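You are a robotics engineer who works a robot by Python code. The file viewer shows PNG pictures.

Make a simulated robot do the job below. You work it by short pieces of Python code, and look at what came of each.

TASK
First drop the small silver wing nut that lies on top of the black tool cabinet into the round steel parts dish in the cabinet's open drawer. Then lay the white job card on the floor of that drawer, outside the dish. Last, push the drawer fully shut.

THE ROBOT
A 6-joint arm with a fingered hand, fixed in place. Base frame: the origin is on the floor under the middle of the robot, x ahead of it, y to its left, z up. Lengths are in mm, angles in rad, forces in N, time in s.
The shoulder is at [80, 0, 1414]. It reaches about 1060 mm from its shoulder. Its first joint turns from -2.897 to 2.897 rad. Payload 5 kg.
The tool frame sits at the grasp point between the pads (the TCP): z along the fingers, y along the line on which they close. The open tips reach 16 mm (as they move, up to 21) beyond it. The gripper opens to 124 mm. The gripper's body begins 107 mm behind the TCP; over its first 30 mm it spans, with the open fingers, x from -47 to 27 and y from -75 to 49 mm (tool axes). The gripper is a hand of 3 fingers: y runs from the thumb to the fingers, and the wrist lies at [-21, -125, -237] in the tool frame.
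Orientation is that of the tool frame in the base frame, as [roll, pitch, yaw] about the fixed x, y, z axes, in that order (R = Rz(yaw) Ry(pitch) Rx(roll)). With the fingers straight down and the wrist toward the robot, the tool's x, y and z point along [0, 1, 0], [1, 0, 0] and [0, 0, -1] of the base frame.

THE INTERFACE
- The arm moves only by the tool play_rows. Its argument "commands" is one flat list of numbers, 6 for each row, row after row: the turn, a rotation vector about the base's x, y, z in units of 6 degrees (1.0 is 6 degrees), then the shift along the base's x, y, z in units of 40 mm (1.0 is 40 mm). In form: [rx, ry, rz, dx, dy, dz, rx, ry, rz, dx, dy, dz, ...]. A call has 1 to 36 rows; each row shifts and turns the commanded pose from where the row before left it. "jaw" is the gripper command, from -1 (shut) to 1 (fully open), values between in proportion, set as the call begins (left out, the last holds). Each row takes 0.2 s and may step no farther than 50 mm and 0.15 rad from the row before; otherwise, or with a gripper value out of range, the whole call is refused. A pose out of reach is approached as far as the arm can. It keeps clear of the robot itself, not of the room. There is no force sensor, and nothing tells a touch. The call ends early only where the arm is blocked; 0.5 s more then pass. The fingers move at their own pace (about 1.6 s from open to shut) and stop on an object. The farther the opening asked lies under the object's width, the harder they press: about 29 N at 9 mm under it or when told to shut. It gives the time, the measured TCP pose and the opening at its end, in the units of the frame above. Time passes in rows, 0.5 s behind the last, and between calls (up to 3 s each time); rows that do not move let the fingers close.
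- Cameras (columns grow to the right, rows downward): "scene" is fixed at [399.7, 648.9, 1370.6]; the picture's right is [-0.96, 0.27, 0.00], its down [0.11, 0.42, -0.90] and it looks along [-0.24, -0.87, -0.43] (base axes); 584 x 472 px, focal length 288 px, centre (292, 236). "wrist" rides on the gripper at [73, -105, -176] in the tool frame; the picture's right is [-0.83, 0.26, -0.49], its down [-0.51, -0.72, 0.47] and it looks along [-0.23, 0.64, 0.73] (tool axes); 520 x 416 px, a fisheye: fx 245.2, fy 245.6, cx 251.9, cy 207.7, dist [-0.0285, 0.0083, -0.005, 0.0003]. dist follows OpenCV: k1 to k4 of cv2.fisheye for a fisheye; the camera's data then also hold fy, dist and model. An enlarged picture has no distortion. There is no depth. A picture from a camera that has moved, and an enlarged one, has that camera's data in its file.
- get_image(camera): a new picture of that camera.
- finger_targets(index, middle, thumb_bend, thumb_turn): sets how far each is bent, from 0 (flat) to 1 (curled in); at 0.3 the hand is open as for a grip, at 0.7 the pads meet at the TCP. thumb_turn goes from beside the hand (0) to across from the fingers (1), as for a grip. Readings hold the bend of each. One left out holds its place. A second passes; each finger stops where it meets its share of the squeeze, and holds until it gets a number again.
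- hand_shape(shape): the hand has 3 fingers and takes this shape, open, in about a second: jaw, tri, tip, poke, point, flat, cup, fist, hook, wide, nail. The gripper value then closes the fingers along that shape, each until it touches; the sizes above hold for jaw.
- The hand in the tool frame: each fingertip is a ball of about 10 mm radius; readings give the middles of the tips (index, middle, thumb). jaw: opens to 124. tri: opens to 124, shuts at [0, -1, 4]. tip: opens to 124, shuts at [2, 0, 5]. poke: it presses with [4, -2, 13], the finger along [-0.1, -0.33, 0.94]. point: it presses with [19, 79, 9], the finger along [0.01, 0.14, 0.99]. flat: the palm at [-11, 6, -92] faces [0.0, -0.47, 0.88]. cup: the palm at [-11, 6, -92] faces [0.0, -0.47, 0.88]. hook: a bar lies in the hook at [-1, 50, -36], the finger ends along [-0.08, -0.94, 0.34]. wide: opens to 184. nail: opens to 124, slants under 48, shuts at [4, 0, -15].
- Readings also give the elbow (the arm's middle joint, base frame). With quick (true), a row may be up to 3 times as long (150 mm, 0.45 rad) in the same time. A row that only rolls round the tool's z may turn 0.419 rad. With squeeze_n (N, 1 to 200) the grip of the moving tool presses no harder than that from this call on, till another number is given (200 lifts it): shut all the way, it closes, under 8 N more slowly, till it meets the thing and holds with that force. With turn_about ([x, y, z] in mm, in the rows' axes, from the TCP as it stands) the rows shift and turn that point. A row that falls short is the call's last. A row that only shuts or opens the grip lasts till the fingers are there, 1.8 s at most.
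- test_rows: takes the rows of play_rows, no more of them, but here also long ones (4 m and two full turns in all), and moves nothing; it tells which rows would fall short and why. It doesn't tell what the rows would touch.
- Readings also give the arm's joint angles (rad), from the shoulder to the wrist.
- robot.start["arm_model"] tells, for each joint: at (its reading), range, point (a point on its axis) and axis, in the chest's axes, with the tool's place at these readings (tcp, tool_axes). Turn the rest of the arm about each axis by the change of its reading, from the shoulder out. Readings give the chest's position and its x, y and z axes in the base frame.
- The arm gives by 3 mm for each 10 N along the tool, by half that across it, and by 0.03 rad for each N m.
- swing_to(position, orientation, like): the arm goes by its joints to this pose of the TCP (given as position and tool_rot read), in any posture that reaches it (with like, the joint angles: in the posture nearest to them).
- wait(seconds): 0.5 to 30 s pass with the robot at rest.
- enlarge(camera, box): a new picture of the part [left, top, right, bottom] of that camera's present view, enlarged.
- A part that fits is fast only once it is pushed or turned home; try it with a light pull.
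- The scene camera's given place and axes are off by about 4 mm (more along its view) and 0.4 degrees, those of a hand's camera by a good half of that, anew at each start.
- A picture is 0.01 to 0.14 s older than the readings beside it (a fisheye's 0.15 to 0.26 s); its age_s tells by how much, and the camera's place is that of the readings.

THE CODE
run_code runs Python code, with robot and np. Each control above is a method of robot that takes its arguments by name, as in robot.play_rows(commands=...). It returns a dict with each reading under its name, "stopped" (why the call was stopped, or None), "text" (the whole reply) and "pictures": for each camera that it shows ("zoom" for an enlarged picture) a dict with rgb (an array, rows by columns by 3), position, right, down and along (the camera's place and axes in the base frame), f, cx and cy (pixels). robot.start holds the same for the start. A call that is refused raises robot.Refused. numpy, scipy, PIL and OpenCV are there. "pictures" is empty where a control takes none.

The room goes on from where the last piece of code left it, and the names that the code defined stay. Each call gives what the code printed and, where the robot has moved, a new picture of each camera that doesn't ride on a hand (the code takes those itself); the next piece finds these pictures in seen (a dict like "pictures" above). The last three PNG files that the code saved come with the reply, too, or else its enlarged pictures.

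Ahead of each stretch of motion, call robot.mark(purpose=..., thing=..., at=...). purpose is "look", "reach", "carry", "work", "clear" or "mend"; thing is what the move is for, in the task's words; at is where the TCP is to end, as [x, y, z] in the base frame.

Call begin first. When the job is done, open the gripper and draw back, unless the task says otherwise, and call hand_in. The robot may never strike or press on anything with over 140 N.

Request:
begin()

```text
The code runs in /workdir/runs/start0.
time_s: 0.0
position: [31.1, -743.2, 1196.3]
tool_rot: [-3.142, 0.0, 1.573]
width: 123.5
shape: jaw
bend: [0.3, 0.3, 0.3, 0.97]
fingertips: [[8.5, 71.2, 4.0], [-16.5, 72.7, 4.7], [0.4, -71.7, 1.2]]
joint angles: [1.794, 1.426, 0.0, 0.36, 0.661, -1.876, -1.618]
elbow: [-13.0, -404.6, 1393.9]
chest position: [-0.2, 0.3, 1413.6]
chest axes: [[1.0, 0.0, 0.0], [0.0, 1.0, 0.0001], [0.0, -0.0001, 1.0]]
at 0 s; pictures: scene
```

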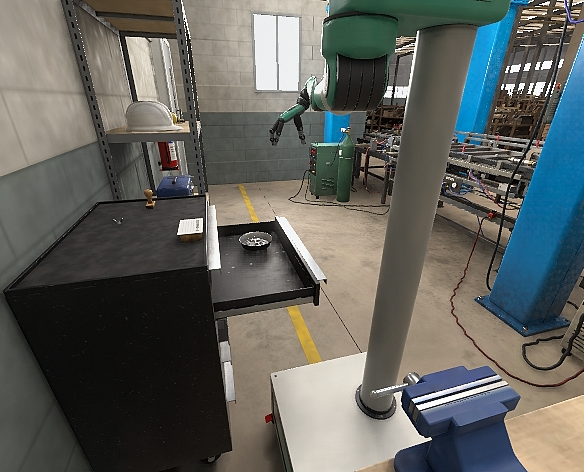

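```python
import pprint
s=robot.start
print({k:v for k,v in s.items() if k not in('pictures','text')})
p=s['pictures']['scene']
print({k:v for k,v in p.items() if k!='rgb'})
from PIL import Image
def save(pic,name,scale=1):
    im=Image.fromarray(pic['rgb'])
    if scale!=1: im=im.resize((int(im.width*scale),int(im.height*scale)),Image.LANCZOS)
    im.save(name)
z1=robot.enlarge(camera='scene',box=[80,170,340,330])['pictures']['zoom']
z2=robot.enlarge(camera='scene',box=[90,180,210,260])['pictures']['zoom']
w0=robot.get_image(camera='wrist')['pictures']['wrist']
print({k:v for k,v in z1.items() if k!='rgb'},z1['rgb'].shape)
print({k:v for k,v in w0.items() if k!='rgb'})
save(z1,'z1.png');save(z2,'z2.png');save(w0,'w0.png',2)
```

```text
{'stopped': None, 'time_s': 0.0, 'position': [31.1, -743.2, 1196.3], 'tool_rot': [-3.142, 0.0, 1.573], 'width': 123.5, 'shape': 'jaw', 'bend': [0.3, 0.3, 0.3, 0.97], 'fingertips': [[8.5, 71.2, 4.0], [-16.5, 72.7, 4.7], [0.4, -71.7, 1.2]], 'joint angles': [1.794, 1.426, 0.0, 0.36, 0.661, -1.876, -1.618], 'elbow': [-13.0, -404.6, 1393.9], 'chest position': [-0.2, 0.3, 1413.6], 'chest axes': [[1.0, 0.0, 0.0], [0.0, 1.0, 0.0001], [0.0, -0.0001, 1.0]], 'arm_model': {'at': [1.7949, 1.42576, 0.0, 0.35971, 0.66235, -1.87605, -1.61827], 'range': [[-2.86234, 2.86234], [-1.15192, 2.16421], [0.0, 0.0], [0.03491, 2.56563], [-2.86234, 2.86234], [-2.00713, 0.95993], [-3.00197, 3.00197]], 'point': [[80.1, 0.2, 106.9], [80.1, 0.1, 0.2], [52.7, -120.0, -17.8], [-12.5, -405.8, -20.6], [-39.9, -526.2, -34.2], [-94.2, -764.6, 19.1], [-52.1, -764.6, -36.8]], 'axis': [[0.0, -0.0001, -1.0], [-0.975, 0.2222, 0.0], [0.0, 0.0, 0.0], [-0.975, 0.2222, 0.0], [-0.2171, -0.9526, 0.2131], [-0.798, 0.0475, -0.6008], [0.6015, -0.0002, -0.7989]], 'slides': [False, False, False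, False, False, False, False], 'tcp': [30.5, -743.3, -218.4], 'tool_axes': [[0.0001, 1.0, -0.0002], [1.0, -0.0001, -0.0004], [-0.0004, -0.0002, -1.0]]}}
{'position': array([ 399.7,  648.9, 1370.6]), 'right': array([-0.9641,  0.2654,  0.    ]), 'down': array([ 0.1145,  0.4161, -0.9021]), 'along': array([-0.2394, -0.8697, -0.4316]), 'f': 288.3, 'cx': 292.0, 'cy': 236.0, 'age_s': 0.086}
{'position': array([ 399.7,  648.9, 1370.6]), 'right': array([-0.9641,  0.2654,  0.    ]), 'down': array([ 0.1145,  0.4161, -0.9021]), 'along': array([-0.2394, -0.8697, -0.4316]), 'f': 647.6, 'cx': 476.2, 'cy': 204.6, 'age_s': 0.086} (472, 584, 3)
{'position': array([ -75.4, -670.8, 1371.2]), 'right': array([ 0.2636, -0.8284,  0.494 ]), 'down': array([-0.7213, -0.5094, -0.4693]), 'along': array([ 0.6405, -0.2326, -0.7319]), 'f': 245.2, 'cx': 251.9, 'cy': 207.7, 'fy': 245.6, 'dist': array([-0.0285,  0.0083, -0.005 ,  0.0003]), 'model': 'fisheye', 'age_s': 0.197}
at 0 s; pictures: z1.png, z2.png, w0.png
```

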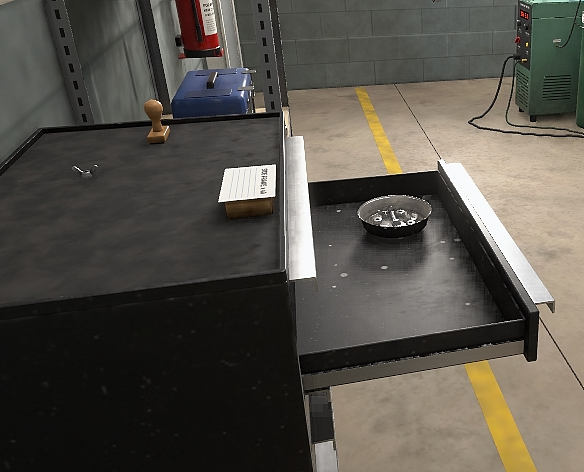

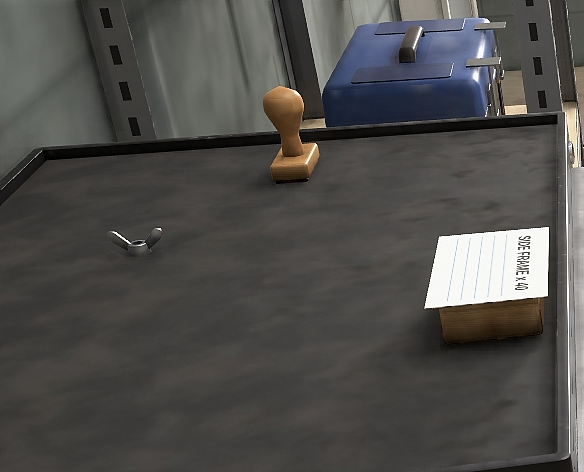

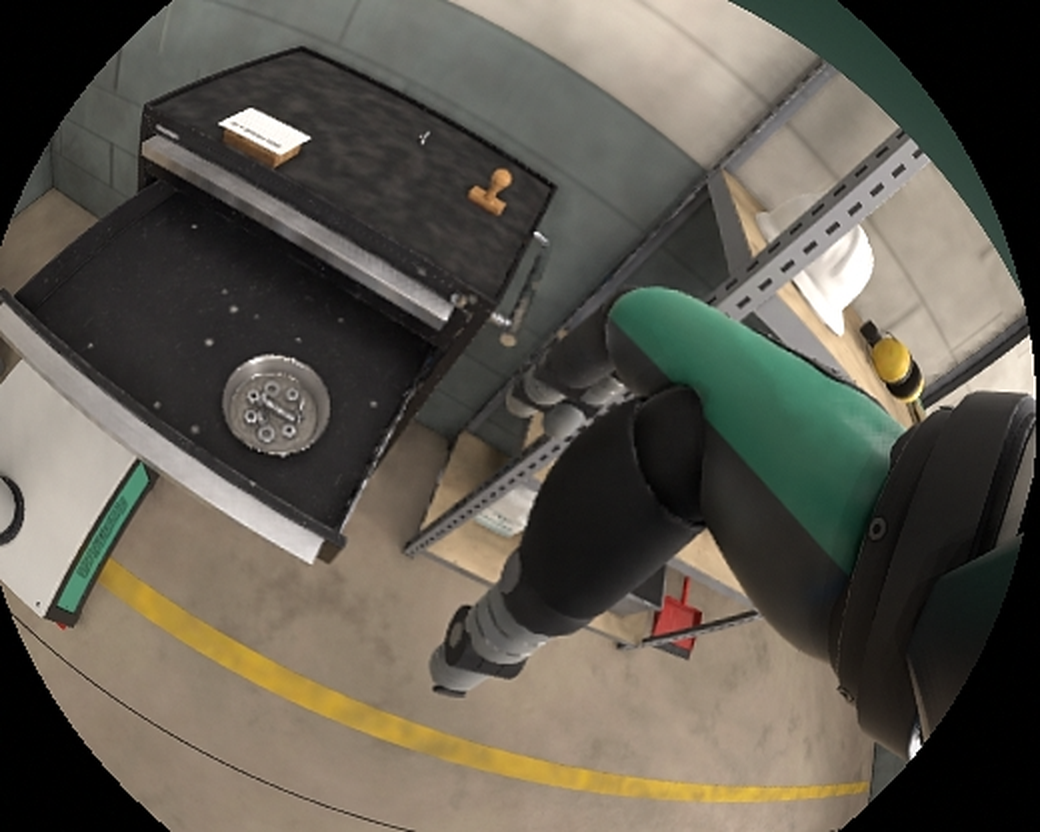

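```python
import cv2
from scipy.spatial.transform import Rotation as Rot
def ray(p,u,v):
    if p.get('model')=='fisheye':
        K=np.array([[p['f'],0,p['cx']],[0,p['fy'],p['cy']],[0,0,1]])
        xd=(u-p['cx'])/p['f']; yd=(v-p['cy'])/p['fy']
        td=np.hypot(xd,yd); k=p['dist']; t=td
        for i in range(20):
            t=td/(1+k[0]*t**2+k[1]*t**4+k[2]*t**6+k[3]*t**8)
        d=np.array([xd/td*np.sin(t),yd/td*np.sin(t),np.cos(t)])
    else:
        d=np.array([(u-p['cx'])/p['f'],(v-p['cy'])/p.get('fy',p['f']),1])
    d=d[0]*p['right']+d[1]*p['down']+d[2]*p['along']
    return np.array(p['position'],float),d/np.linalg.norm(d)
def proj(p,X):
    d=np.array(X,float)-p['position']
    x,y,z=d@p['right'],d@p['down'],d@p['along']
    if p.get('model')=='fisheye':
        r=np.hypot(x,y);t=np.arctan2(r,z);k=p['dist']
        td=t*(1+k[0]*t**2+k[1]*t**4+k[2]*t**6+k[3]*t**8)
        return np.array([p['cx']+p['f']*td*x/r,p['cy']+p['fy']*td*y/r])
    return np.array([p['cx']+p['f']*x/z,p['cy']+p.get('fy',p['f'])*y/z])
def tri(*rs):
    A=np.zeros((3,3));b=np.zeros(3)
    for o,d in rs:
        M=np.eye(3)-np.outer(d,d);A+=M;b+=M@o
    X=np.linalg.solve(A,b)
    return X.round(1),[round(float(np.linalg.norm(np.cross(X-o,d))),1) for o,d in rs]
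def onz(p,u,v,z):
    o,d=ray(p,u,v);return (o+d*(z-o[2])/d[2]).round(1)
def zoom(cam,box,name=None,scale=1):
    z=robot.enlarge(camera=cam,box=box)['pictures']['zoom']
    if name: save(z,name,scale)
    return z
wa=zoom('wrist',[100,40,170,96],'wa.png',2)
wb=zoom('wrist',[190,50,270,114],'wb.png',2)
wc=zoom('wrist',[95,165,180,235],'wc.png',2)
for w in (wa,wb,wc): print({k:v for k,v in w.items() if k!='rgb'},w['rgb'].shape)
```

```text
{'position': array([ -75.4, -670.8, 1371.2]), 'right': array([ 0.2636, -0.8284,  0.494 ]), 'down': array([-0.7213, -0.5094, -0.4693]), 'along': array([ 0.6405, -0.2326, -0.7319]), 'f': 950.5, 'cx': 879.7, 'cy': 989.9, 'age_s': 0.197} (520, 520, 3)
{'position': array([ -75.4, -670.8, 1371.2]), 'right': array([ 0.2636, -0.8284,  0.494 ]), 'down': array([-0.7213, -0.5094, -0.4693]), 'along': array([ 0.6405, -0.2326, -0.7319]), 'f': 1316.5, 'cx': 404.6, 'cy': 1040.2, 'age_s': 0.197} (520, 520, 3)
{'position': array([ -75.4, -670.8, 1371.2]), 'right': array([ 0.2636, -0.8284,  0.494 ]), 'down': array([-0.7213, -0.5094, -0.4693]), 'along': array([ 0.6405, -0.2326, -0.7319]), 'f': 1123.6, 'cx': 860.4, 'cy': 302.5, 'age_s': 0.197} (520, 520, 3)
at 0 s; pictures: wa.png, wb.png, wc.png
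```

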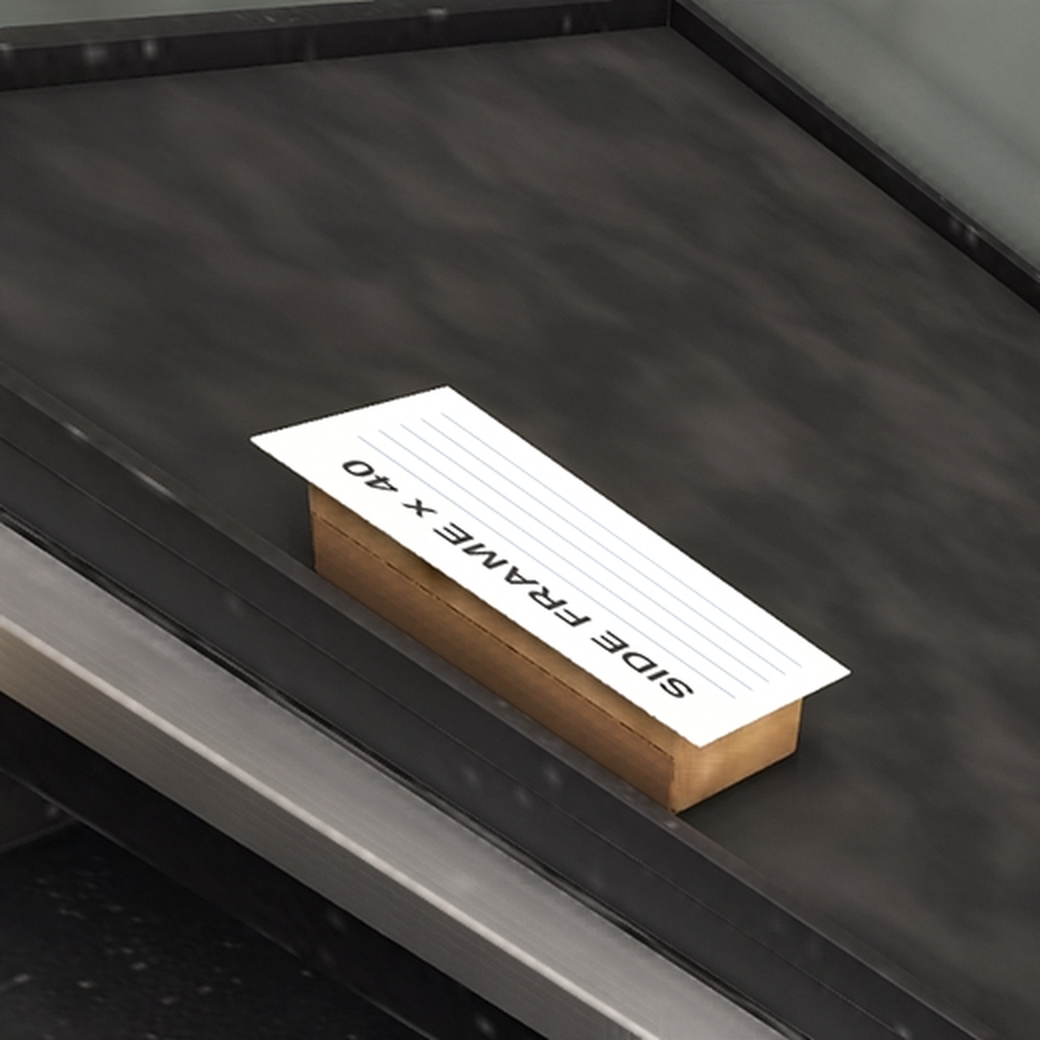

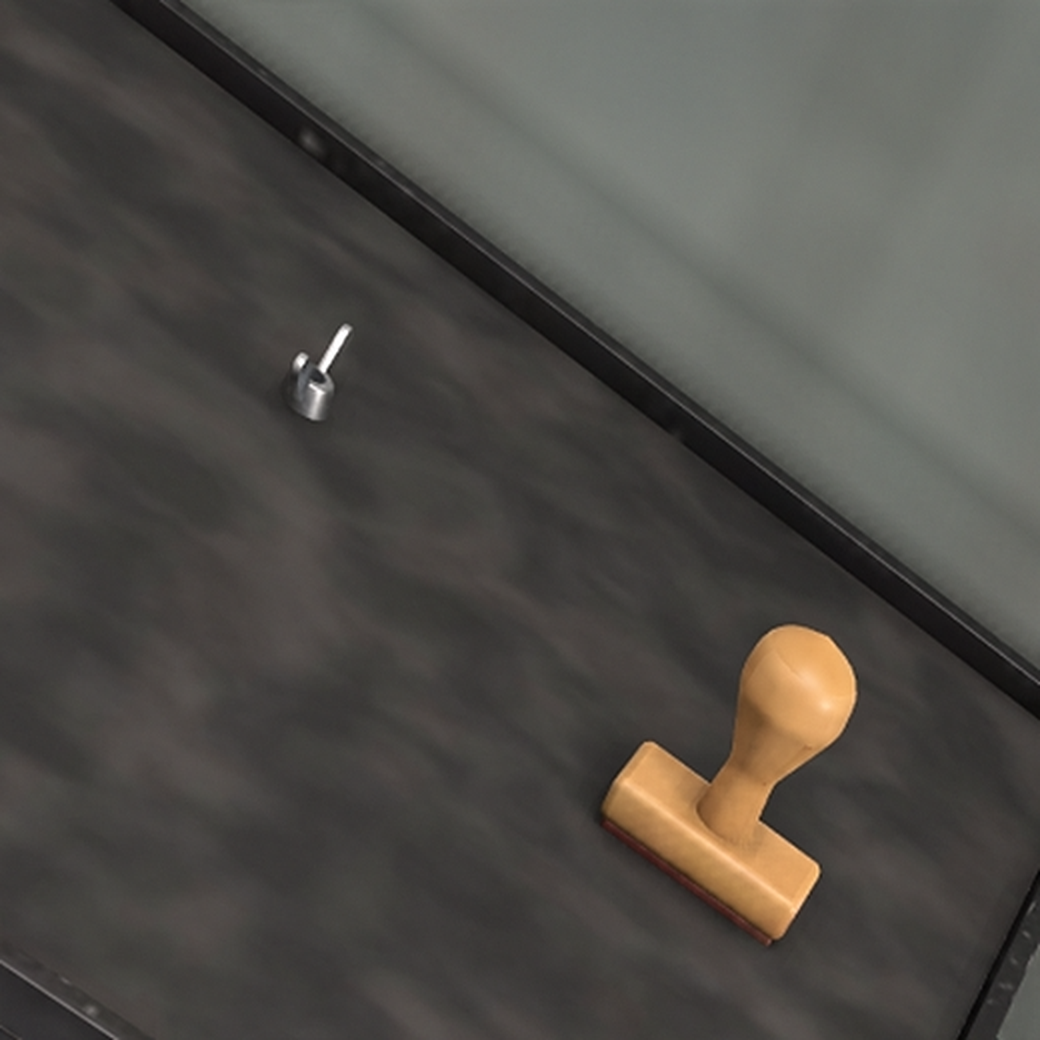

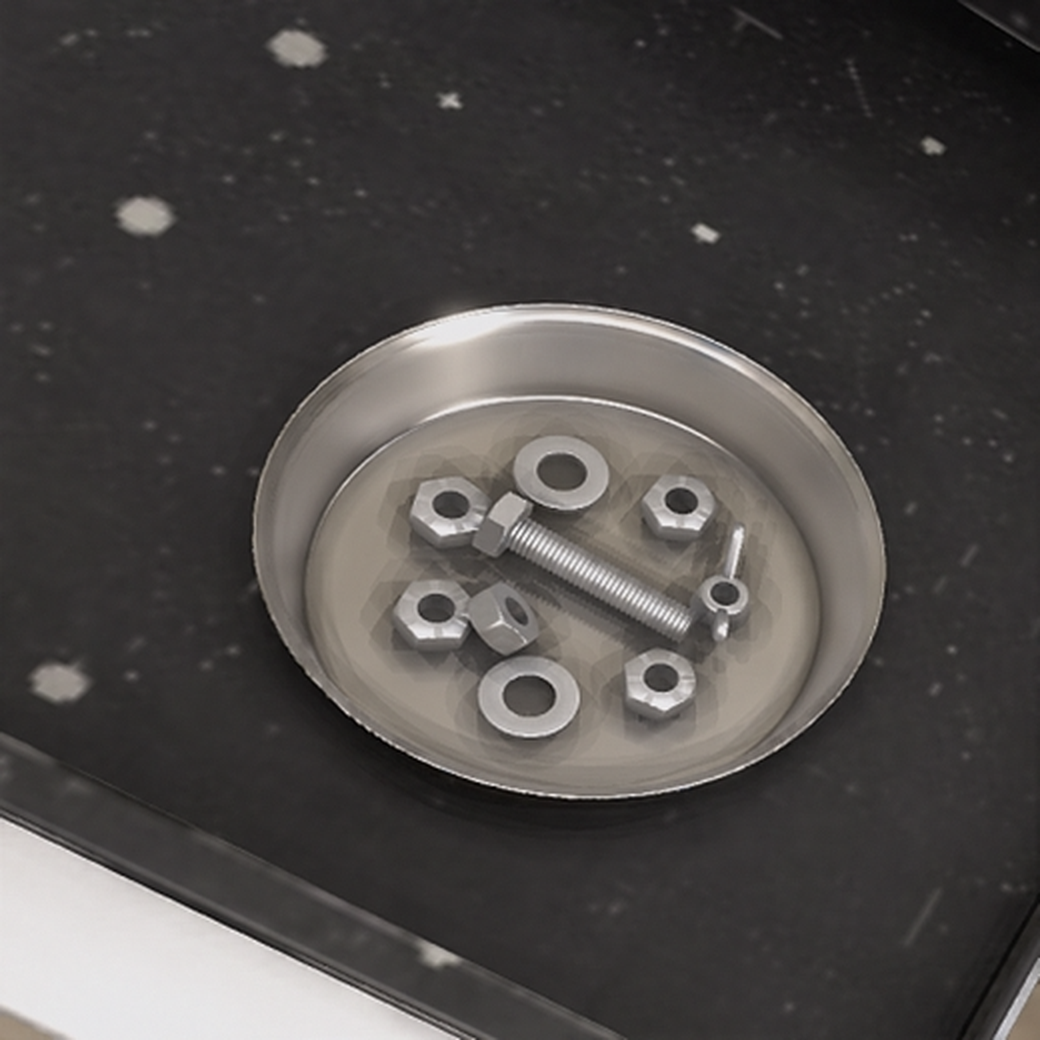

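```python
sa=zoom('scene',[165,205,225,253],'sa.png',2)
sb=zoom('scene',[98,205,138,237],'sb.png',2)
sc=zoom('scene',[225,215,285,263],'sc.png',2)
for w in (sa,sb,sc): print({k:v for k,v in w.items() if k!='rgb'},w['rgb'].shape)
```

```text
{'position': array([ 399.7,  648.9, 1370.6]), 'right': array([-0.9641,  0.2654,  0.    ]), 'down': array([ 0.1145,  0.4161, -0.9021]), 'along': array([-0.2394, -0.8697, -0.4316]), 'f': 2806.1, 'cx': 1236.1, 'cy': 304.1, 'age_s': 0.086} (472, 584, 3)
{'position': array([ 399.7,  648.9, 1370.6]), 'right': array([-0.9641,  0.2654,  0.    ]), 'down': array([ 0.1145,  0.4161, -0.9021]), 'along': array([-0.2394, -0.8697, -0.4316]), 'f': 4209.2, 'cx': 2832.4, 'cy': 455.0, 'age_s': 0.086} (472, 584, 3)
{'position': array([ 399.7,  648.9, 1370.6]), 'right': array([-0.9641,  0.2654,  0.    ]), 'down': array([ 0.1145,  0.4161, -0.9021]), 'along': array([-0.2394, -0.8697, -0.4316]), 'f': 2806.1, 'cx': 652.1, 'cy': 206.8, 'age_s': 0.086} (472, 584, 3)
at 0 s; pictures: sa.png, sb.png, sc.png
```

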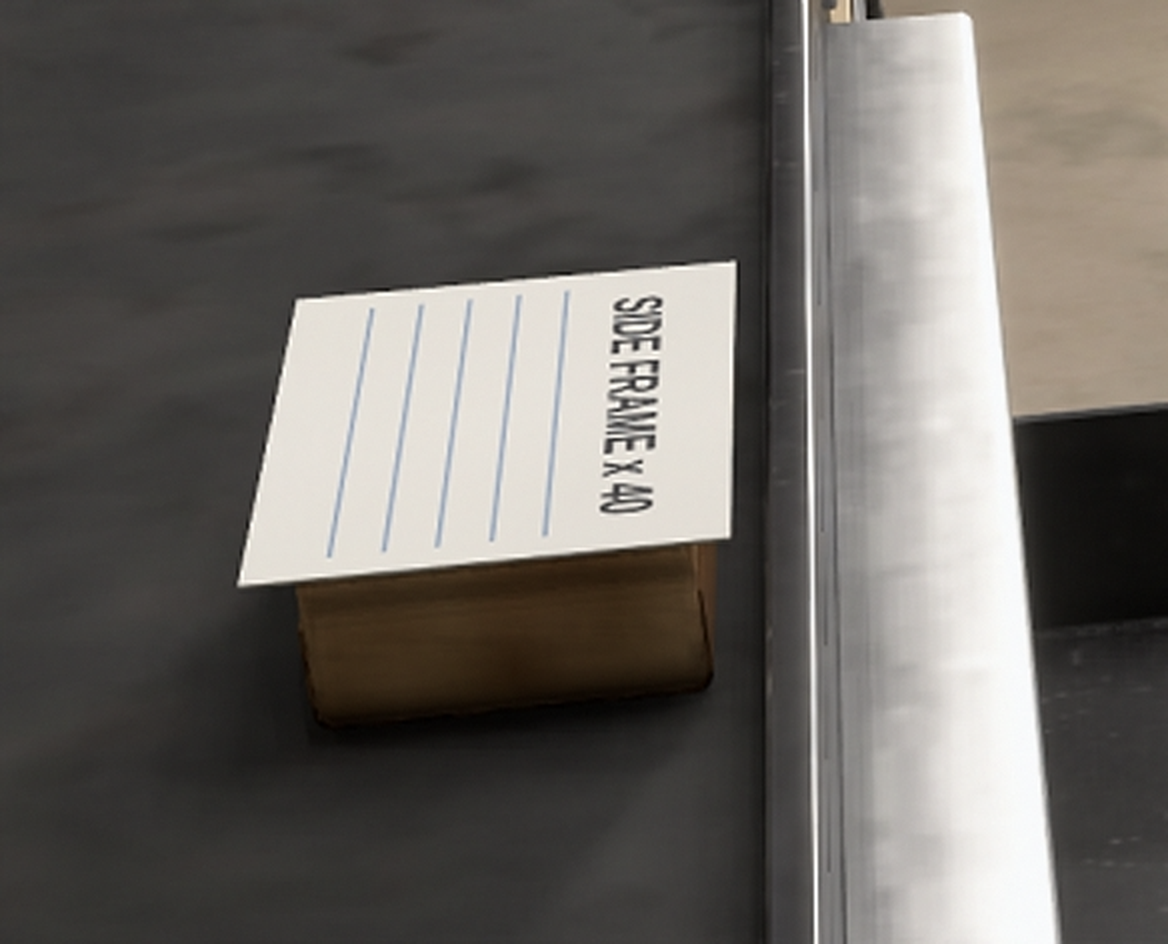

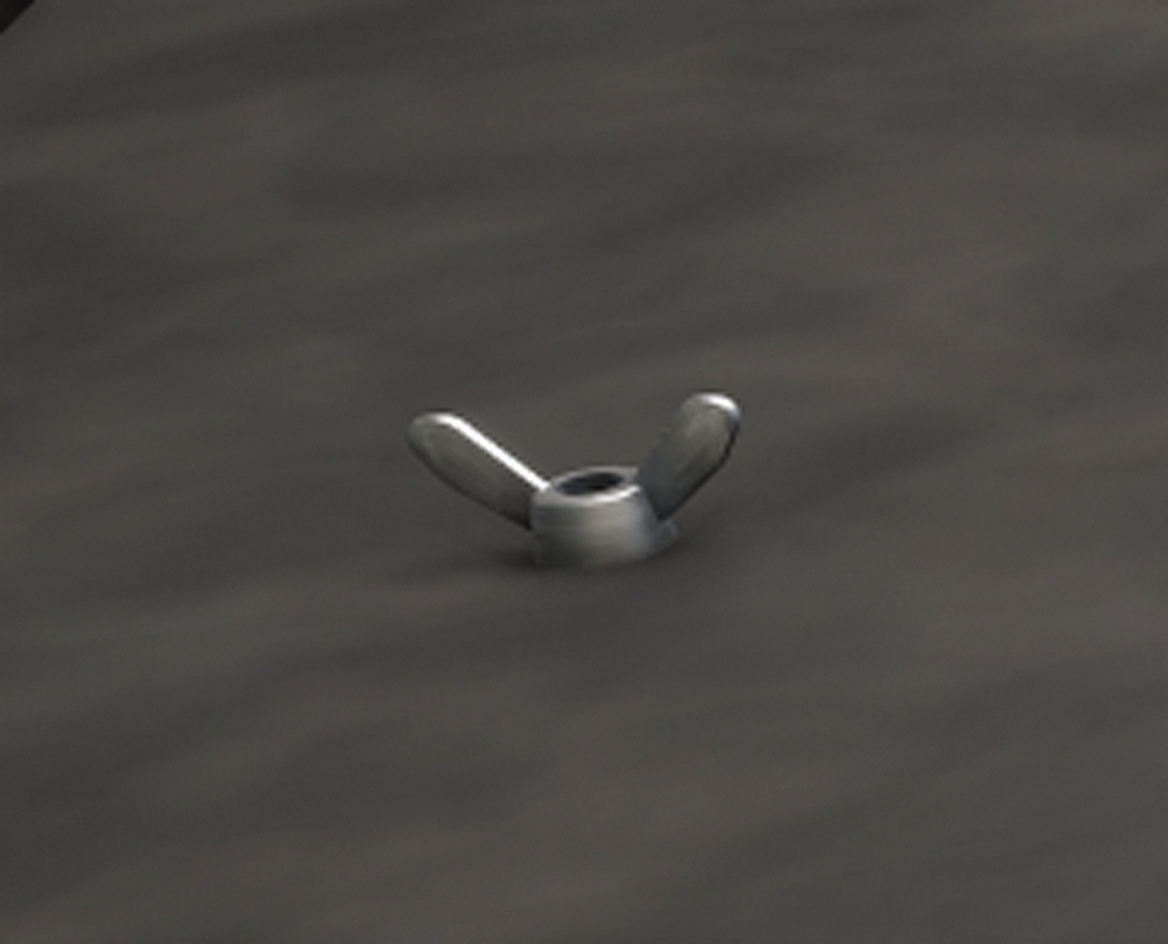

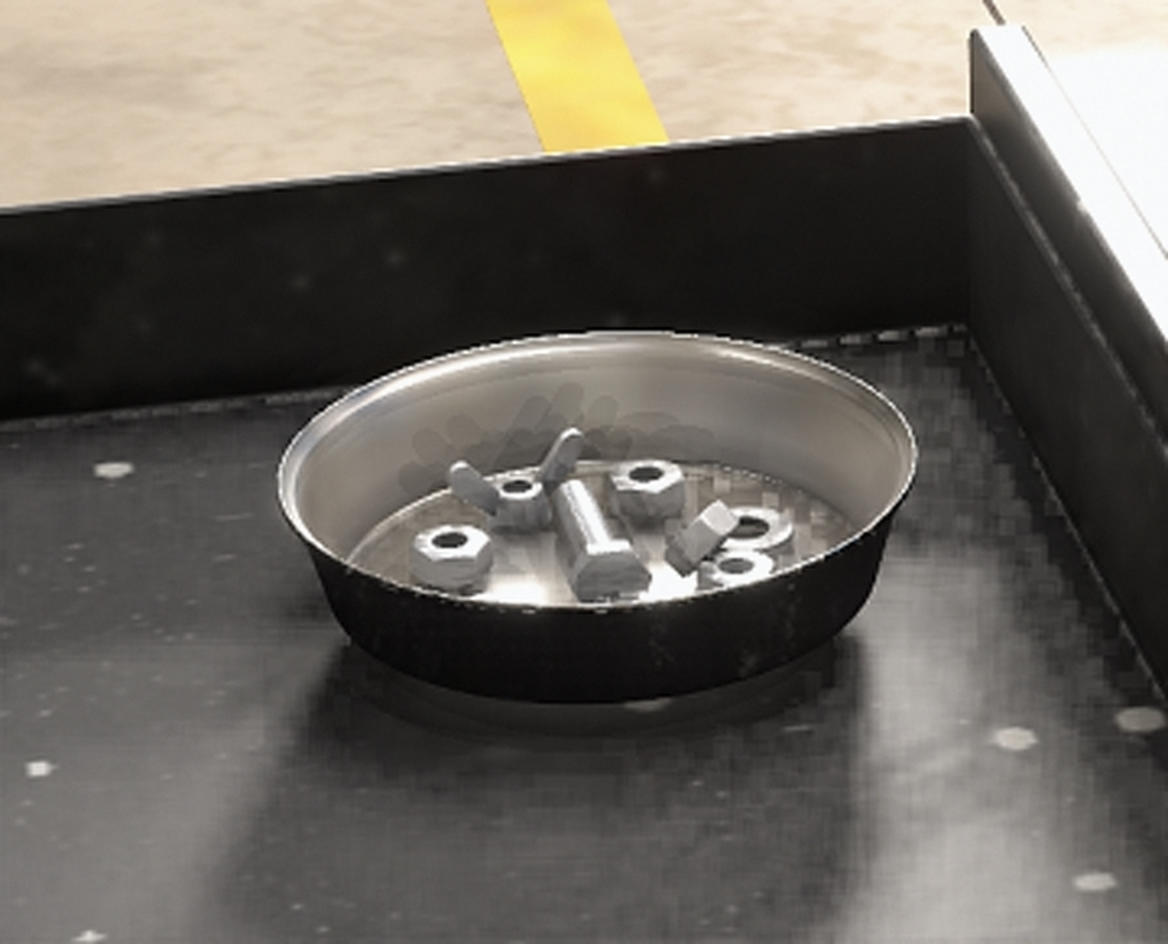

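```python
def R2(p,u,v): return ray(p,u/2,v/2)
pairs={
'cardNearLeft(+y,-x)':(R2(sa,731,538),R2(wa,250,439)),
'cardFarLeft(+y,+x)':(R2(sa,238,585),R2(wa,447,386)),
'cardNearRight':(R2(sa,736,261),R2(wa,700,747)),
'cardFarRight':(R2(sa,297,300),R2(wa,851,671)),
'nut hole':(R2(sb,591,484),R2(wb,318,378)),
'wing far':(R2(sb,435,416),R2(wb,346,327)),
'wing near':(R2(sb,714,397),R2(wb,301,357)),
'dish wing hole':(R2(sc,517,487),R2(wc,724,594)),
'dish nut':(R2(sc,450,541),R2(wc,682,500)),
'dish nut2':(R2(sc,645,473),R2(wc,660,676)),
'spot':(R2(sc,38,769),R2(wc,705,233)),
'spot2':(R2(sc,113,469),R2(wc,932,146)),
'spot3':(R2(sc,1014,738),R2(wc,60,682)),
'block NL bottom':(R2(sa,712,685),R2(wa,316,570)),
}
for k,v in pairs.items(): print(k,tri(*v))
sd=zoom('scene',[195,200,345,321],'sd.png',2)
wd=zoom('wrist',[0,60,260,300],'wd.png',2)
we=zoom('wrist',[120,220,200,300],'we.png',2)
```

```text
cardNearLeft(+y,-x) (array([ 453.7, -233.9,  983.3]), [0.4, 0.4])
cardFarLeft(+y,+x) (array([ 530. , -234.3,  984.1]), [0.3, 0.3])
cardNearRight (array([ 454. , -362.1,  982.9]), [1.1, 1.1])
cardFarRight (array([ 530.4, -362.3,  983.5]), [1.2, 1.2])
nut hole (array([ 758.5, -472.4,  959.6]), [1.0, 1.0])
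wing far (array([ 773.2, -471.3,  970.6]), [0.6, 0.6])
wing near (array([ 741.3, -470.1,  970.4]), [0.7, 0.7])
dish wing hole (array([ 260.2, -582.9,  765.3]), [0.9, 0.9])
dish nut (array([ 280. , -558.1,  765.4]), [1.1, 1.1])
dish nut2 (array([ 228.8, -582.5,  765.1]), [0.8, 0.8])
spot (array([ 381.5, -509.1,  744.4]), [0.7, 0.7])
spot2 (array([ 374. , -554.4,  813.1]), [23.9, 23.9])
spot3 (array([ 162.3, -466.3,  742.8]), [0.0, 0.0])
block NL bottom (array([ 461.1, -244.2,  952.7]), [0.8, 0.8])
at 0 s; pictures: sd.png, wd.png, we.png
```

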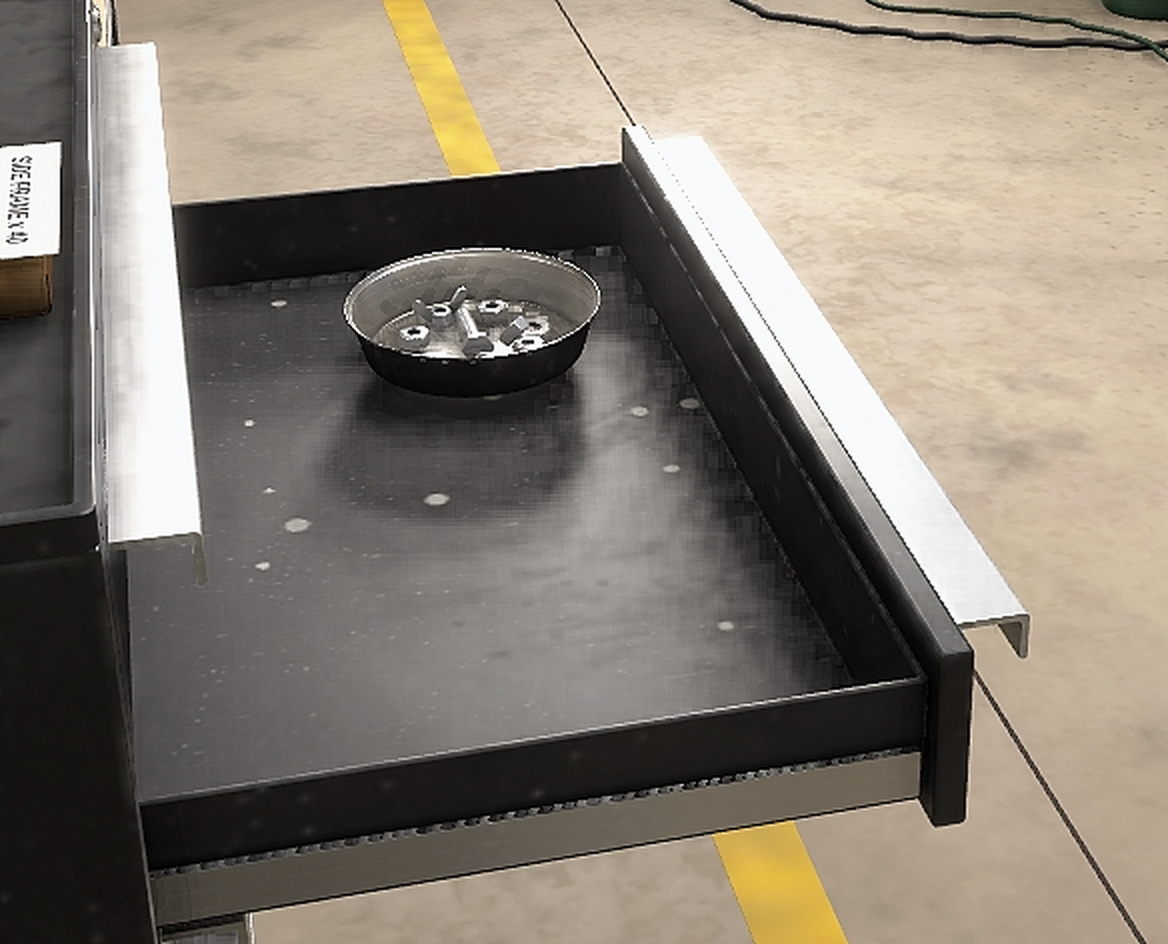

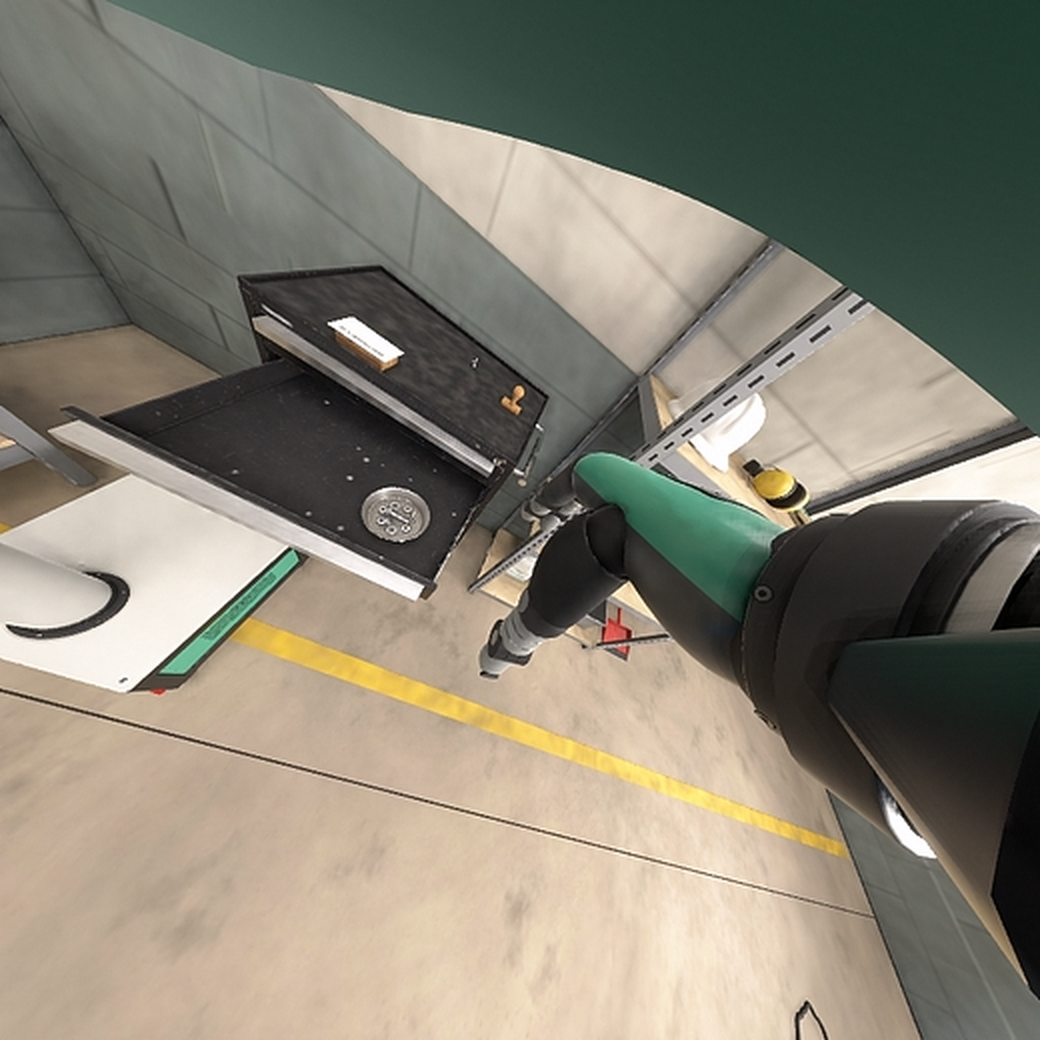

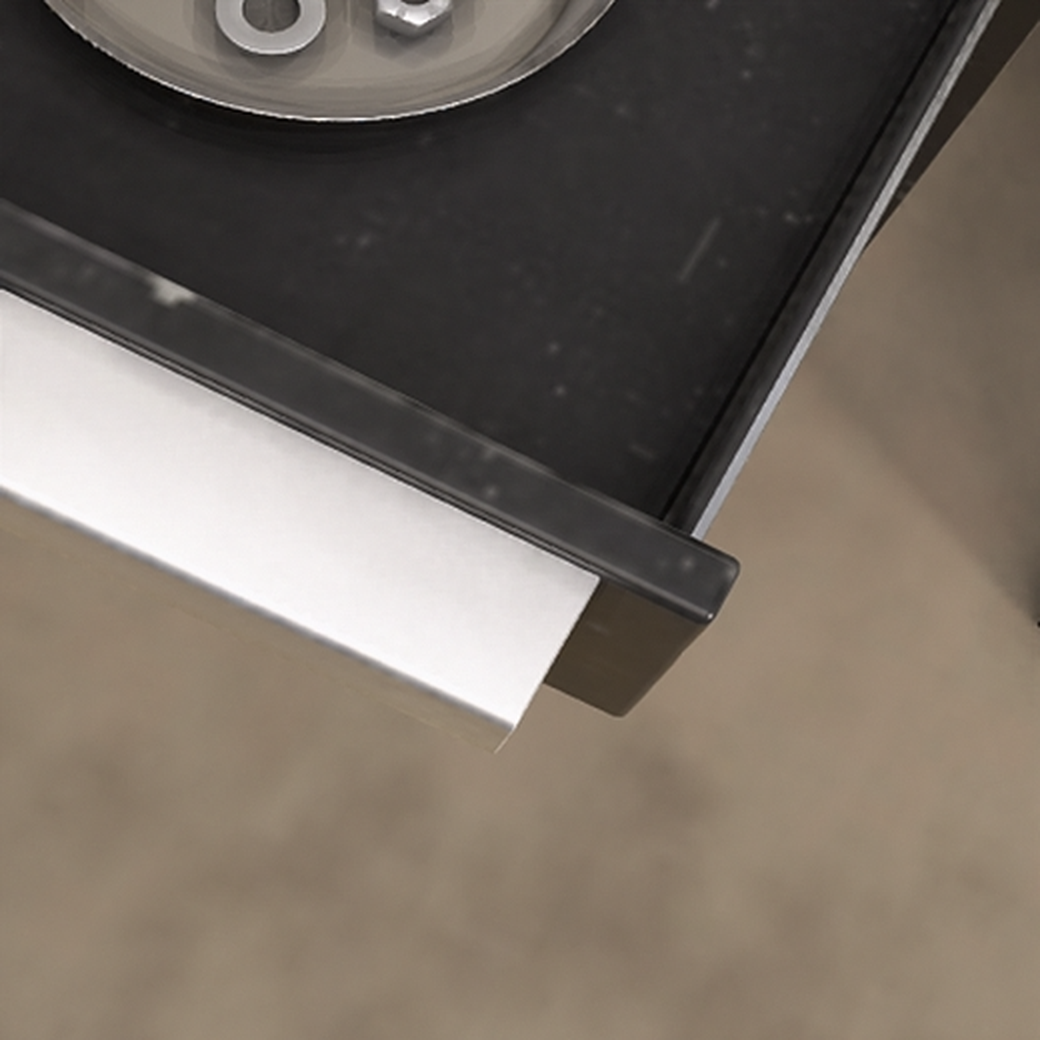

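```python
pairs={
'handle right front top':(R2(sd,700,137),R2(we,514,727)),
'front right top inner':(R2(sd,623,128),R2(we,738,563)),
'front right top outer':(R2(sd,641,125),R2(we,712,621)),
'handle left front top':(R2(sd,1027,613),R2(wd,48,432)),
'front left top outer':(R2(sd,972,652),R2(wd,60,408)),
'top handle left front':(R2(sd,200,532),R2(wd,252,319)),
'top handle right front':(R2(sd,154,43),R2(wd,490,469)),
'spot':(R2(sd,436,499),R2(wc,145,215)),
'spot':(R2(sd,297,525),R2(wc,297,48)),
}
for k,v in pairs.items(): print(k,tri(*v))
# dish rim
def circ(P):
    P=np.array(P);A=np.c_[2*P[:,:2],np.ones(len(P))];c=np.linalg.lstsq(A,(P[:,:2]**2).sum(1),rcond=None)[0]
    return c[:2].round(1),np.sqrt(c[2]+c[0]**2+c[1]**2).round(1)
for z in (775,780,785,790,795):
    a=[onz(sc,u/2,v/2,z) for u,v in [(278,485),(917,457),(620,331),(600,610),(400,367),(800,352)]]
    b=[onz(wc,u/2,v/2,z) for u,v in [(252,535),(886,570),(545,303),(595,798),(340,370),(800,740)]]
    print(z,circ(a),circ(b))
print('floor corner',onz(sd,620/2,246/2,744), onz(sd,185/2,288/2,744))
for z in (795,800,805):print('side wall',z,onz(sd,623/2,163/2,z),onz(sd,922/2,678/2,z),onz(sd,140/2,803/2,z))
print('cab top',[onz(z2,u,v,965) for u,v in [(40,149),(562,113),(570,458)]],onz(p,5,291,965))
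print('stamp',tri(R2(wb,800,690),ray(z2,283,104)))
```

```text
handle right front top (array([  68.5, -694. ,  815.1]), [0.4, 0.4])
front right top inner (array([ 116.5, -717.7,  817.9]), [1.6, 1.6])
front right top outer (array([ 103.4, -718.9,  818. ]), [1.0, 1.0])
handle left front top (array([  67.1, -106.6,  820.4]), [2.3, 2.3])
front left top outer (array([103.7, -79.7, 824.8]), [1.3, 1.3])
top handle left front (array([ 409.1, -107. ,  917.3]), [0.9, 0.9])
top handle right front (array([ 411.9, -685.9,  919.2]), [4.7, 4.7])
spot (array([ 364.2, -388.7,  745.3]), [0.1, 0.1])
775 (array([ 241. , -569.9]), np.float64(76.9)) (array([ 250.9, -548.5]), np.float64(77.8))
780 (array([ 242.4, -559.7]), np.float64(76.3)) (array([ 248.1, -549.5]), np.float64(77.1))
785 (array([ 243.7, -549.5]), np.float64(75.7)) (array([ 245.4, -550.6]), np.float64(76.5))
790 (array([ 245.1, -539.2]), np.float64(75.0)) (array([ 242.7, -551.6]), np.float64(75.8))
795 (array([ 246.4, -529. ]), np.float64(74.4)) (array([ 239.9, -552.6]), np.float64(75.2))
floor corner [ 124.9 -690.3  744. ] [ 408.2 -701.3  744. ]
side wall 795 [ 117.1 -710.7  795. ] [ 116.6 -107.3  795. ] [ 445.9 -110.2  795. ]
side wall 800 [ 119.6 -698.9  800. ] [ 119.  -100.7  800. ] [ 445.5 -103.6  800. ]
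side wall 805 [ 122.  -687.1  805. ] [121.5 -94.1 805. ] [445.1 -97.  805. ]
cab top [array([ 892. , -717.7,  965. ]), array([ 444.7, -704.2,  965. ]), array([443.2, -51.4, 965. ])] [898.4 -59.6 965. ]
stamp (array([ 672.7, -641.6, 1012.8]), [2.0, 2.0])
at 0 s; pictures: none, as the robot has not moved
```

```python
from scipy.optimize import least_squares
from scipy.spatial.transform import Slerp
from scipy.interpolate import CubicSpline
am=s['arm_model'];CH=np.array([0,0,1414.])
def fk(q,pts=False):
    T=np.eye(4);P=[]
    for i in range(7):
        a=np.array(am['axis'][i],float);pt=np.array(am['point'][i],float)
        P.append(T[:3,:3]@pt+T[:3,3]+CH)
        if np.linalg.norm(a)<.5: continue
        R=Rot.from_rotvec(a/np.linalg.norm(a)*(q[i]-am['at'][i])).as_matrix()
        M=np.eye(4);M[:3,:3]=R;M[:3,3]=pt-R@pt;T=T@M
    x=T[:3,:3]@np.array(am['tcp'])+T[:3,3]+CH
    R=T[:3,:3]@np.array(am['tool_axes']).T
    return (x,R,np.array(P)) if pts else (x,R)
def ik(x,R,q0):
    idx=[0,1,3,4,5,6]
    def f(v):
        q=np.zeros(7);q[idx]=v;xx,RR=fk(q)
        return np.r_[(xx-x)/200,Rot.from_matrix(RR@R.T).as_rotvec()]
    r=least_squares(f,np.array(q0)[idx]);q=np.zeros(7);q[idx]=r.x
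    return q,np.abs(r.fun).max()
def RPY(r,p_,y): return Rot.from_euler('xyz',[r,p_,y]).as_matrix()
def down(yaw): return RPY(np.pi,0,yaw)
cmd={'x':np.array(s['position'],float),'R':RPY(*s['tool_rot'])}
last=s
def plan(way,step=42,rstep=0.12,start=None,ease=True,n=None):
    """way: list of (pos,R); smooth path through them; returns list of poses"""
    st=start or (cmd['x'],cmd['R'])
    X=np.array([st[0]]+[w[0] for w in way],float);Rs=Rot.from_matrix([st[1]]+[w[1] for w in way])
    d=np.maximum(np.linalg.norm(np.diff(X,axis=0),axis=1),1e-3)
    ang=(Rs[1:]*Rs[:-1].inv()).magnitude()
    t=np.r_[0,np.cumsum(np.maximum(d/step,ang/rstep))]
    from scipy.interpolate import PchipInterpolator
    cs=PchipInterpolator(t,X);sl=Slerp(t,Rs)
    N=n or int(np.ceil(t[-1]+(2 if ease else 0)))
    while True:
        w=np.ones(N)
        if ease and N>=4: w[0]=w[-1]=.35;w[1]=w[-2]=.75
        u=np.clip(np.r_[0,np.cumsum(w)]/w.sum()*t[-1],0,t[-1])
        P=cs(u);Q=sl(u)
        if np.linalg.norm(np.diff(P,axis=0),axis=1).max()<49 and (Q[1:]*Q[:-1].inv()).magnitude().max()<0.148: break
        N+=1
    return [(P[i],Q[i].as_matrix()) for i in range(N+1)]
def rows(ps):
    out=[]
    for a,b in zip(ps[:-1],ps[1:]):
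        out+=list(Rot.from_matrix(b[1]@a[1].T).as_rotvec()/np.radians(6))+list((b[0]-a[0])/40)
    return [round(float(v),5) for v in out]
def show(r):
    print({k:r[k] for k in ('stopped','time_s','position','tool_rot','width','shape','bend','fingertips','joint angles','elbow') if k in r})
def go(ps,extra=0,**kw):
    global last
    r=robot.play_rows(commands=rows(ps)+[0.]*6*extra,**kw)
    cmd['x'],cmd['R']=ps[-1][0].copy(),ps[-1][1].copy();last=r;show(r);print('cmd',cmd['x'].round(1));return r
def chk(ps,q0=None,every=3):
    q=np.array(q0 if q0 is not None else last['joint angles'])
    for i,(x,R) in enumerate(ps):
        q,e=ik(x,R,q)
        if i%every==0 or i==len(ps)-1:
            P=fk(q,True)[2]
            bad=[j for j in range(7) if j!=2 and not am['range'][j][0]+.03<q[j]<am['range'][j][1]-.03]
            print(i,x.round(0),q.round(2),'elb',P[3].round(0),'wr',P[5].round(0),round(e,4),bad)
    return q
ps=plan([(np.array([640,-500,1090.]),down(0.15)),(np.array([754,-471.5,1015.]),down(0))])
q=chk(ps);print(len(ps))
print(robot.test_rows(commands=rows(ps))['text'])
print('dish')
for yaw in (0,0.4,0.8,1.2,1.57):
    chk([(np.array([245,-540,775.]),down(yaw))],q)
print('card')
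chk([(np.array([492,-298,988.]),down(1.57))],q)
for yaw in (0,0.4,0.8,1.2,1.57): chk([(np.array([280,-300,760.]),down(yaw))],q)
```

```text
0 [  31. -743. 1196.] [ 1.79  1.43  0.    0.36  0.66 -1.88 -1.62] elb [ -12. -406. 1395.] wr [ -94. -765. 1434.] 0.0 []
3 [ 113. -703. 1194.] [ 1.7   1.08  0.    1.1   0.73 -2.02 -1.14] elb [  29. -381. 1253.] wr [ -13. -702. 1432.] 0.0 [5]
6 [ 228. -651. 1185.] [ 1.53  0.87  0.    1.54  0.63 -1.99 -0.71] elb [  94. -342. 1176.] wr [ 105. -618. 1422.] 0.0 [5]
9 [ 339. -604. 1168.] [ 1.3   0.74  0.    1.76  0.38 -1.92 -0.38] elb [ 162. -298. 1135.] wr [ 229. -541. 1405.] 0.0 []
12 [ 446. -563. 1145.] [ 1.04  0.68  0.    1.8   0.06 -1.84 -0.06] elb [ 227. -252. 1117.] wr [ 356. -475. 1383.] 0.0 []
15 [ 551. -527. 1118.] [ 0.8   0.7   0.    1.67 -0.24 -1.75  0.28] elb [ 286. -213. 1121.] wr [ 486. -419. 1355.] 0.0 []
18 [ 654. -496. 1085.] [ 0.61  0.8   0.    1.35 -0.46 -1.67  0.67] elb [ 346. -186. 1153.] wr [ 616. -375. 1322.] 0.0 []
21 [ 743. -474. 1024.] [ 0.5   0.96  0.    0.86 -0.55 -1.48  1.01] elb [ 398. -174. 1208.] wr [ 720. -350. 1261.] 0.0 []
22 [ 754. -472. 1015.] [ 0.49  1.    0.    0.76 -0.57 -1.44  1.06] elb [ 407. -174. 1222.] wr [ 733. -347. 1252.] 0.0 []
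23
would fall short: row 3 (row 3: joint 5 at its end (1 is at the shoulder); short by 22.0 mm and 0.035 rad; another posture of the arm reaches the last pose)
fingertips at the last pose, as now bent (base frame): [[762.0, -543.0, 1009.0], [737.0, -544.0, 1008.0], [753.0, -400.0, 1011.0]]
dish
0 [ 245. -540.  775.] [ 1.24  0.07  0.    1.63 -0.22 -1.09  0.37] elb [ 103.  -66. 1003.] wr [ 224. -415. 1012.] 0.0 []
0 [ 245. -540.  775.] [ 1.35  0.08  0.    1.62  0.12 -1.07 -0.2 ] elb [  96.  -72. 1004.] wr [ 177. -433. 1012.] 0.0 []
0 [ 245. -540.  775.] [ 1.44  0.15  0.    1.53  0.42 -1.18 -0.73] elb [  93. -101. 1010.] wr [ 141. -468. 1012.] 0.0 []
0 [ 245. -540.  775.] [ 1.49  0.26  0.    1.38  0.59 -1.37 -1.16] elb [  92. -146. 1024.] wr [ 121. -515. 1012.] 0.0 []
0 [ 245. -540.  775.] [ 1.5   0.39  0.    1.2   0.64 -1.54 -1.5 ] elb [  94. -194. 1045.] wr [ 120. -561. 1012.] 0.0 []
card
0 [ 492. -298.  988.] [ 0.84  0.21  0.    2.07  0.48 -1.79 -0.62] elb [ 163.  -92. 1016.] wr [ 367. -319. 1225.] 0.0 []
0 [ 280. -300.  760.] [ 0.78 -0.39  0.    2.02 -0.48 -1.19  0.88] elb [  -5.   84. 1015.] wr [ 259. -175.  997.] 0.0 []
0 [ 280. -300.  760.] [ 0.97 -0.43  0.    2.04 -0.14 -0.99  0.24] elb [   4.  112. 1020.] wr [ 212. -193.  997.] 0.0 []
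0 [ 280. -300.  760.] [ 1.17 -0.39  0.    2.02  0.28 -1.04 -0.47] elb [  33.  113. 1016.] wr [ 176. -228.  997.] 0.0 []
0 [ 280. -300.  760.] [ 1.3  -0.3   0.    1.95  0.53 -1.28 -0.99] elb [  57.   82. 1006.] wr [ 156. -275.  997.] 0.0 []
0 [ 280. -300.  760.] [ 1.34 -0.19  0.    1.86  0.63 -1.52 -1.33] elb [ 71.  39. 999.] wr [ 155. -321.  997.] 0.0 []
at 0 s; pictures: scene
```

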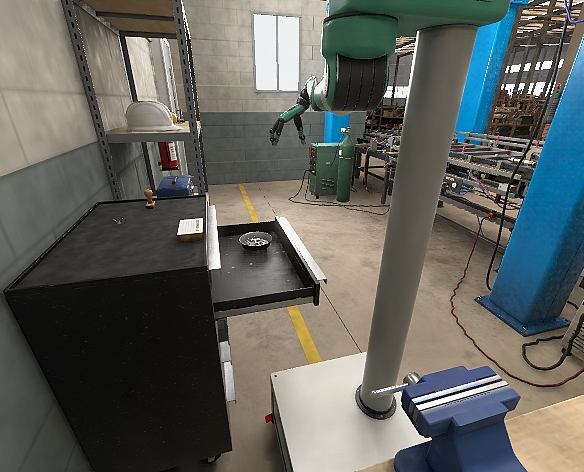

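```python
ps=plan([(np.array([250,-655,1125.]),down(1.0)),(np.array([620,-510,1070.]),down(0.17)),(np.array([754,-471.5,1015.]),down(0))])
q=chk(ps,every=2);print(len(ps))
print(robot.test_rows(commands=rows(ps))['text'])
print('column',tri(ray(p,377,402),R2(wd,68,603)))
```

```text
0 [  31. -743. 1196.] [ 1.79  1.43  0.    0.36  0.66 -1.88 -1.62] elb [ -12. -406. 1395.] wr [ -94. -765. 1434.] 0.0 []
2 [  71. -727. 1181.] [ 1.75  1.18  0.    0.84  0.71 -1.97 -1.35] elb [   8. -392. 1294.] wr [ -55. -735. 1418.] 0.0 []
4 [ 145. -697. 1154.] [ 1.66  0.96  0.    1.24  0.69 -1.95 -1.02] elb [  48. -361. 1208.] wr [  19. -681. 1392.] 0.0 []
6 [ 219. -667. 1132.] [ 1.54  0.8   0.    1.49  0.58 -1.88 -0.75] elb [  90. -326. 1155.] wr [  99. -628. 1370.] 0.0 []
8 [ 294. -637. 1117.] [ 1.39  0.7   0.    1.66  0.42 -1.82 -0.5 ] elb [ 132. -293. 1122.] wr [ 183. -576. 1354.] 0.0 []
10 [ 371. -606. 1106.] [ 1.22  0.64  0.    1.75  0.23 -1.77 -0.26] elb [ 175. -262. 1104.] wr [ 272. -527. 1343.] 0.0 []
12 [ 448. -574. 1097.] [ 1.04  0.62  0.    1.75  0.01 -1.72 -0.02] elb [ 219. -234. 1098.] wr [ 364. -479. 1335.] 0.0 []
14 [ 525. -544. 1088.] [ 0.86  0.64  0.    1.67 -0.2  -1.69  0.24] elb [ 263. -211. 1105.] wr [ 459. -436. 1325.] 0.0 []
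16 [ 601. -516. 1074.] [ 0.7   0.71  0.    1.5  -0.38 -1.66  0.52] elb [ 310. -193. 1125.] wr [ 554. -399. 1312.] 0.0 []
18 [ 676. -493. 1051.] [ 0.58  0.81  0.    1.23 -0.49 -1.6   0.76] elb [ 354. -180. 1157.] wr [ 643. -371. 1289.] 0.0 []
20 [ 741. -475. 1021.] [ 0.5   0.95  0.    0.87 -0.55 -1.48  1.01] elb [ 397. -174. 1206.] wr [ 718. -350. 1259.] 0.0 []
21 [ 754. -472. 1015.] [ 0.49  1.    0.    0.76 -0.57 -1.44  1.06] elb [ 407. -174. 1222.] wr [ 733. -347. 1252.] 0.0 []
22
every row is in reach
fingertips at the last pose, as now bent (base frame): [[762.0, -543.0, 1010.0], [737.0, -544.0, 1009.0], [753.0, -400.0, 1012.0]]
column (array([-131.6,   13.7,  274.9]), [3.8, 3.8])
at 0 s; pictures: scene
```

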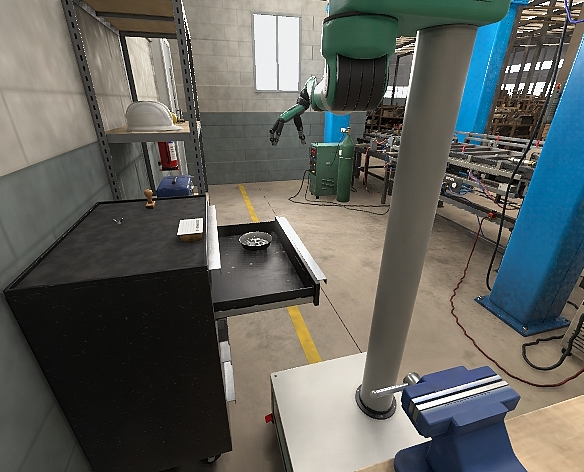

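```python
ps=plan([(np.array([250,-655,1125.]),down(1.0)),(np.array([620,-510,1070.]),down(0.17)),(np.array([754,-471.5,1000.]),down(0))])
robot.mark(purpose='reach',thing='small silver wing nut',at=[754,-471.5,955])
r=robot.hand_shape(shape='nail');show(r)
r=go(ps,jaw=-0.55)
w1=robot.get_image(camera='wrist')['pictures']['wrist'];save(w1,'w1.png',2)
u,v=proj(w1,[758,-471.5,965]);print(u,v)
w1z=zoom('wrist',[int(u-40),int(v-40),int(u+40),int(v+40)],'w1z.png',2)
s1z=zoom('scene',[88,175,158,237],'s1z.png',2)
```

```text
{'stopped': None, 'time_s': 0.9, 'position': [31.0, -743.2, 1196.3], 'tool_rot': [-3.142, 0.0, 1.573], 'width': 119.0, 'shape': 'nail', 'bend': [0.32, 0.9, 0.3, 0.97], 'fingertips': [[1.5, 67.1, 4.2], [-13.3, -4.4, -50.9], [0.4, -71.7, 1.2]], 'joint angles': [1.794, 1.426, 0.0, 0.36, 0.663, -1.876, -1.618], 'elbow': [-13.0, -404.6, 1393.9]}
{'stopped': None, 'time_s': 5.8, 'position': [752.1, -470.5, 998.3], 'tool_rot': [-3.14, 0.001, -0.006], 'width': 28.3, 'shape': 'nail', 'bend': [0.71, 0.93, 0.5, 1.0], 'fingertips': [[4.1, 24.7, -14.0], [-12.7, -4.0, -56.9], [2.9, -24.3, -17.5]], 'joint angles': [0.489, 0.99, 0.0, 0.737, -0.567, -1.421, 1.084], 'elbow': [405.4, -171.3, 1218.7]}
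cmd [ 754.  -471.5 1000. ]
232.086855288019 264.40530541581
at 6 s; pictures: scene, w1.png, w1z.png, s1z.png
```

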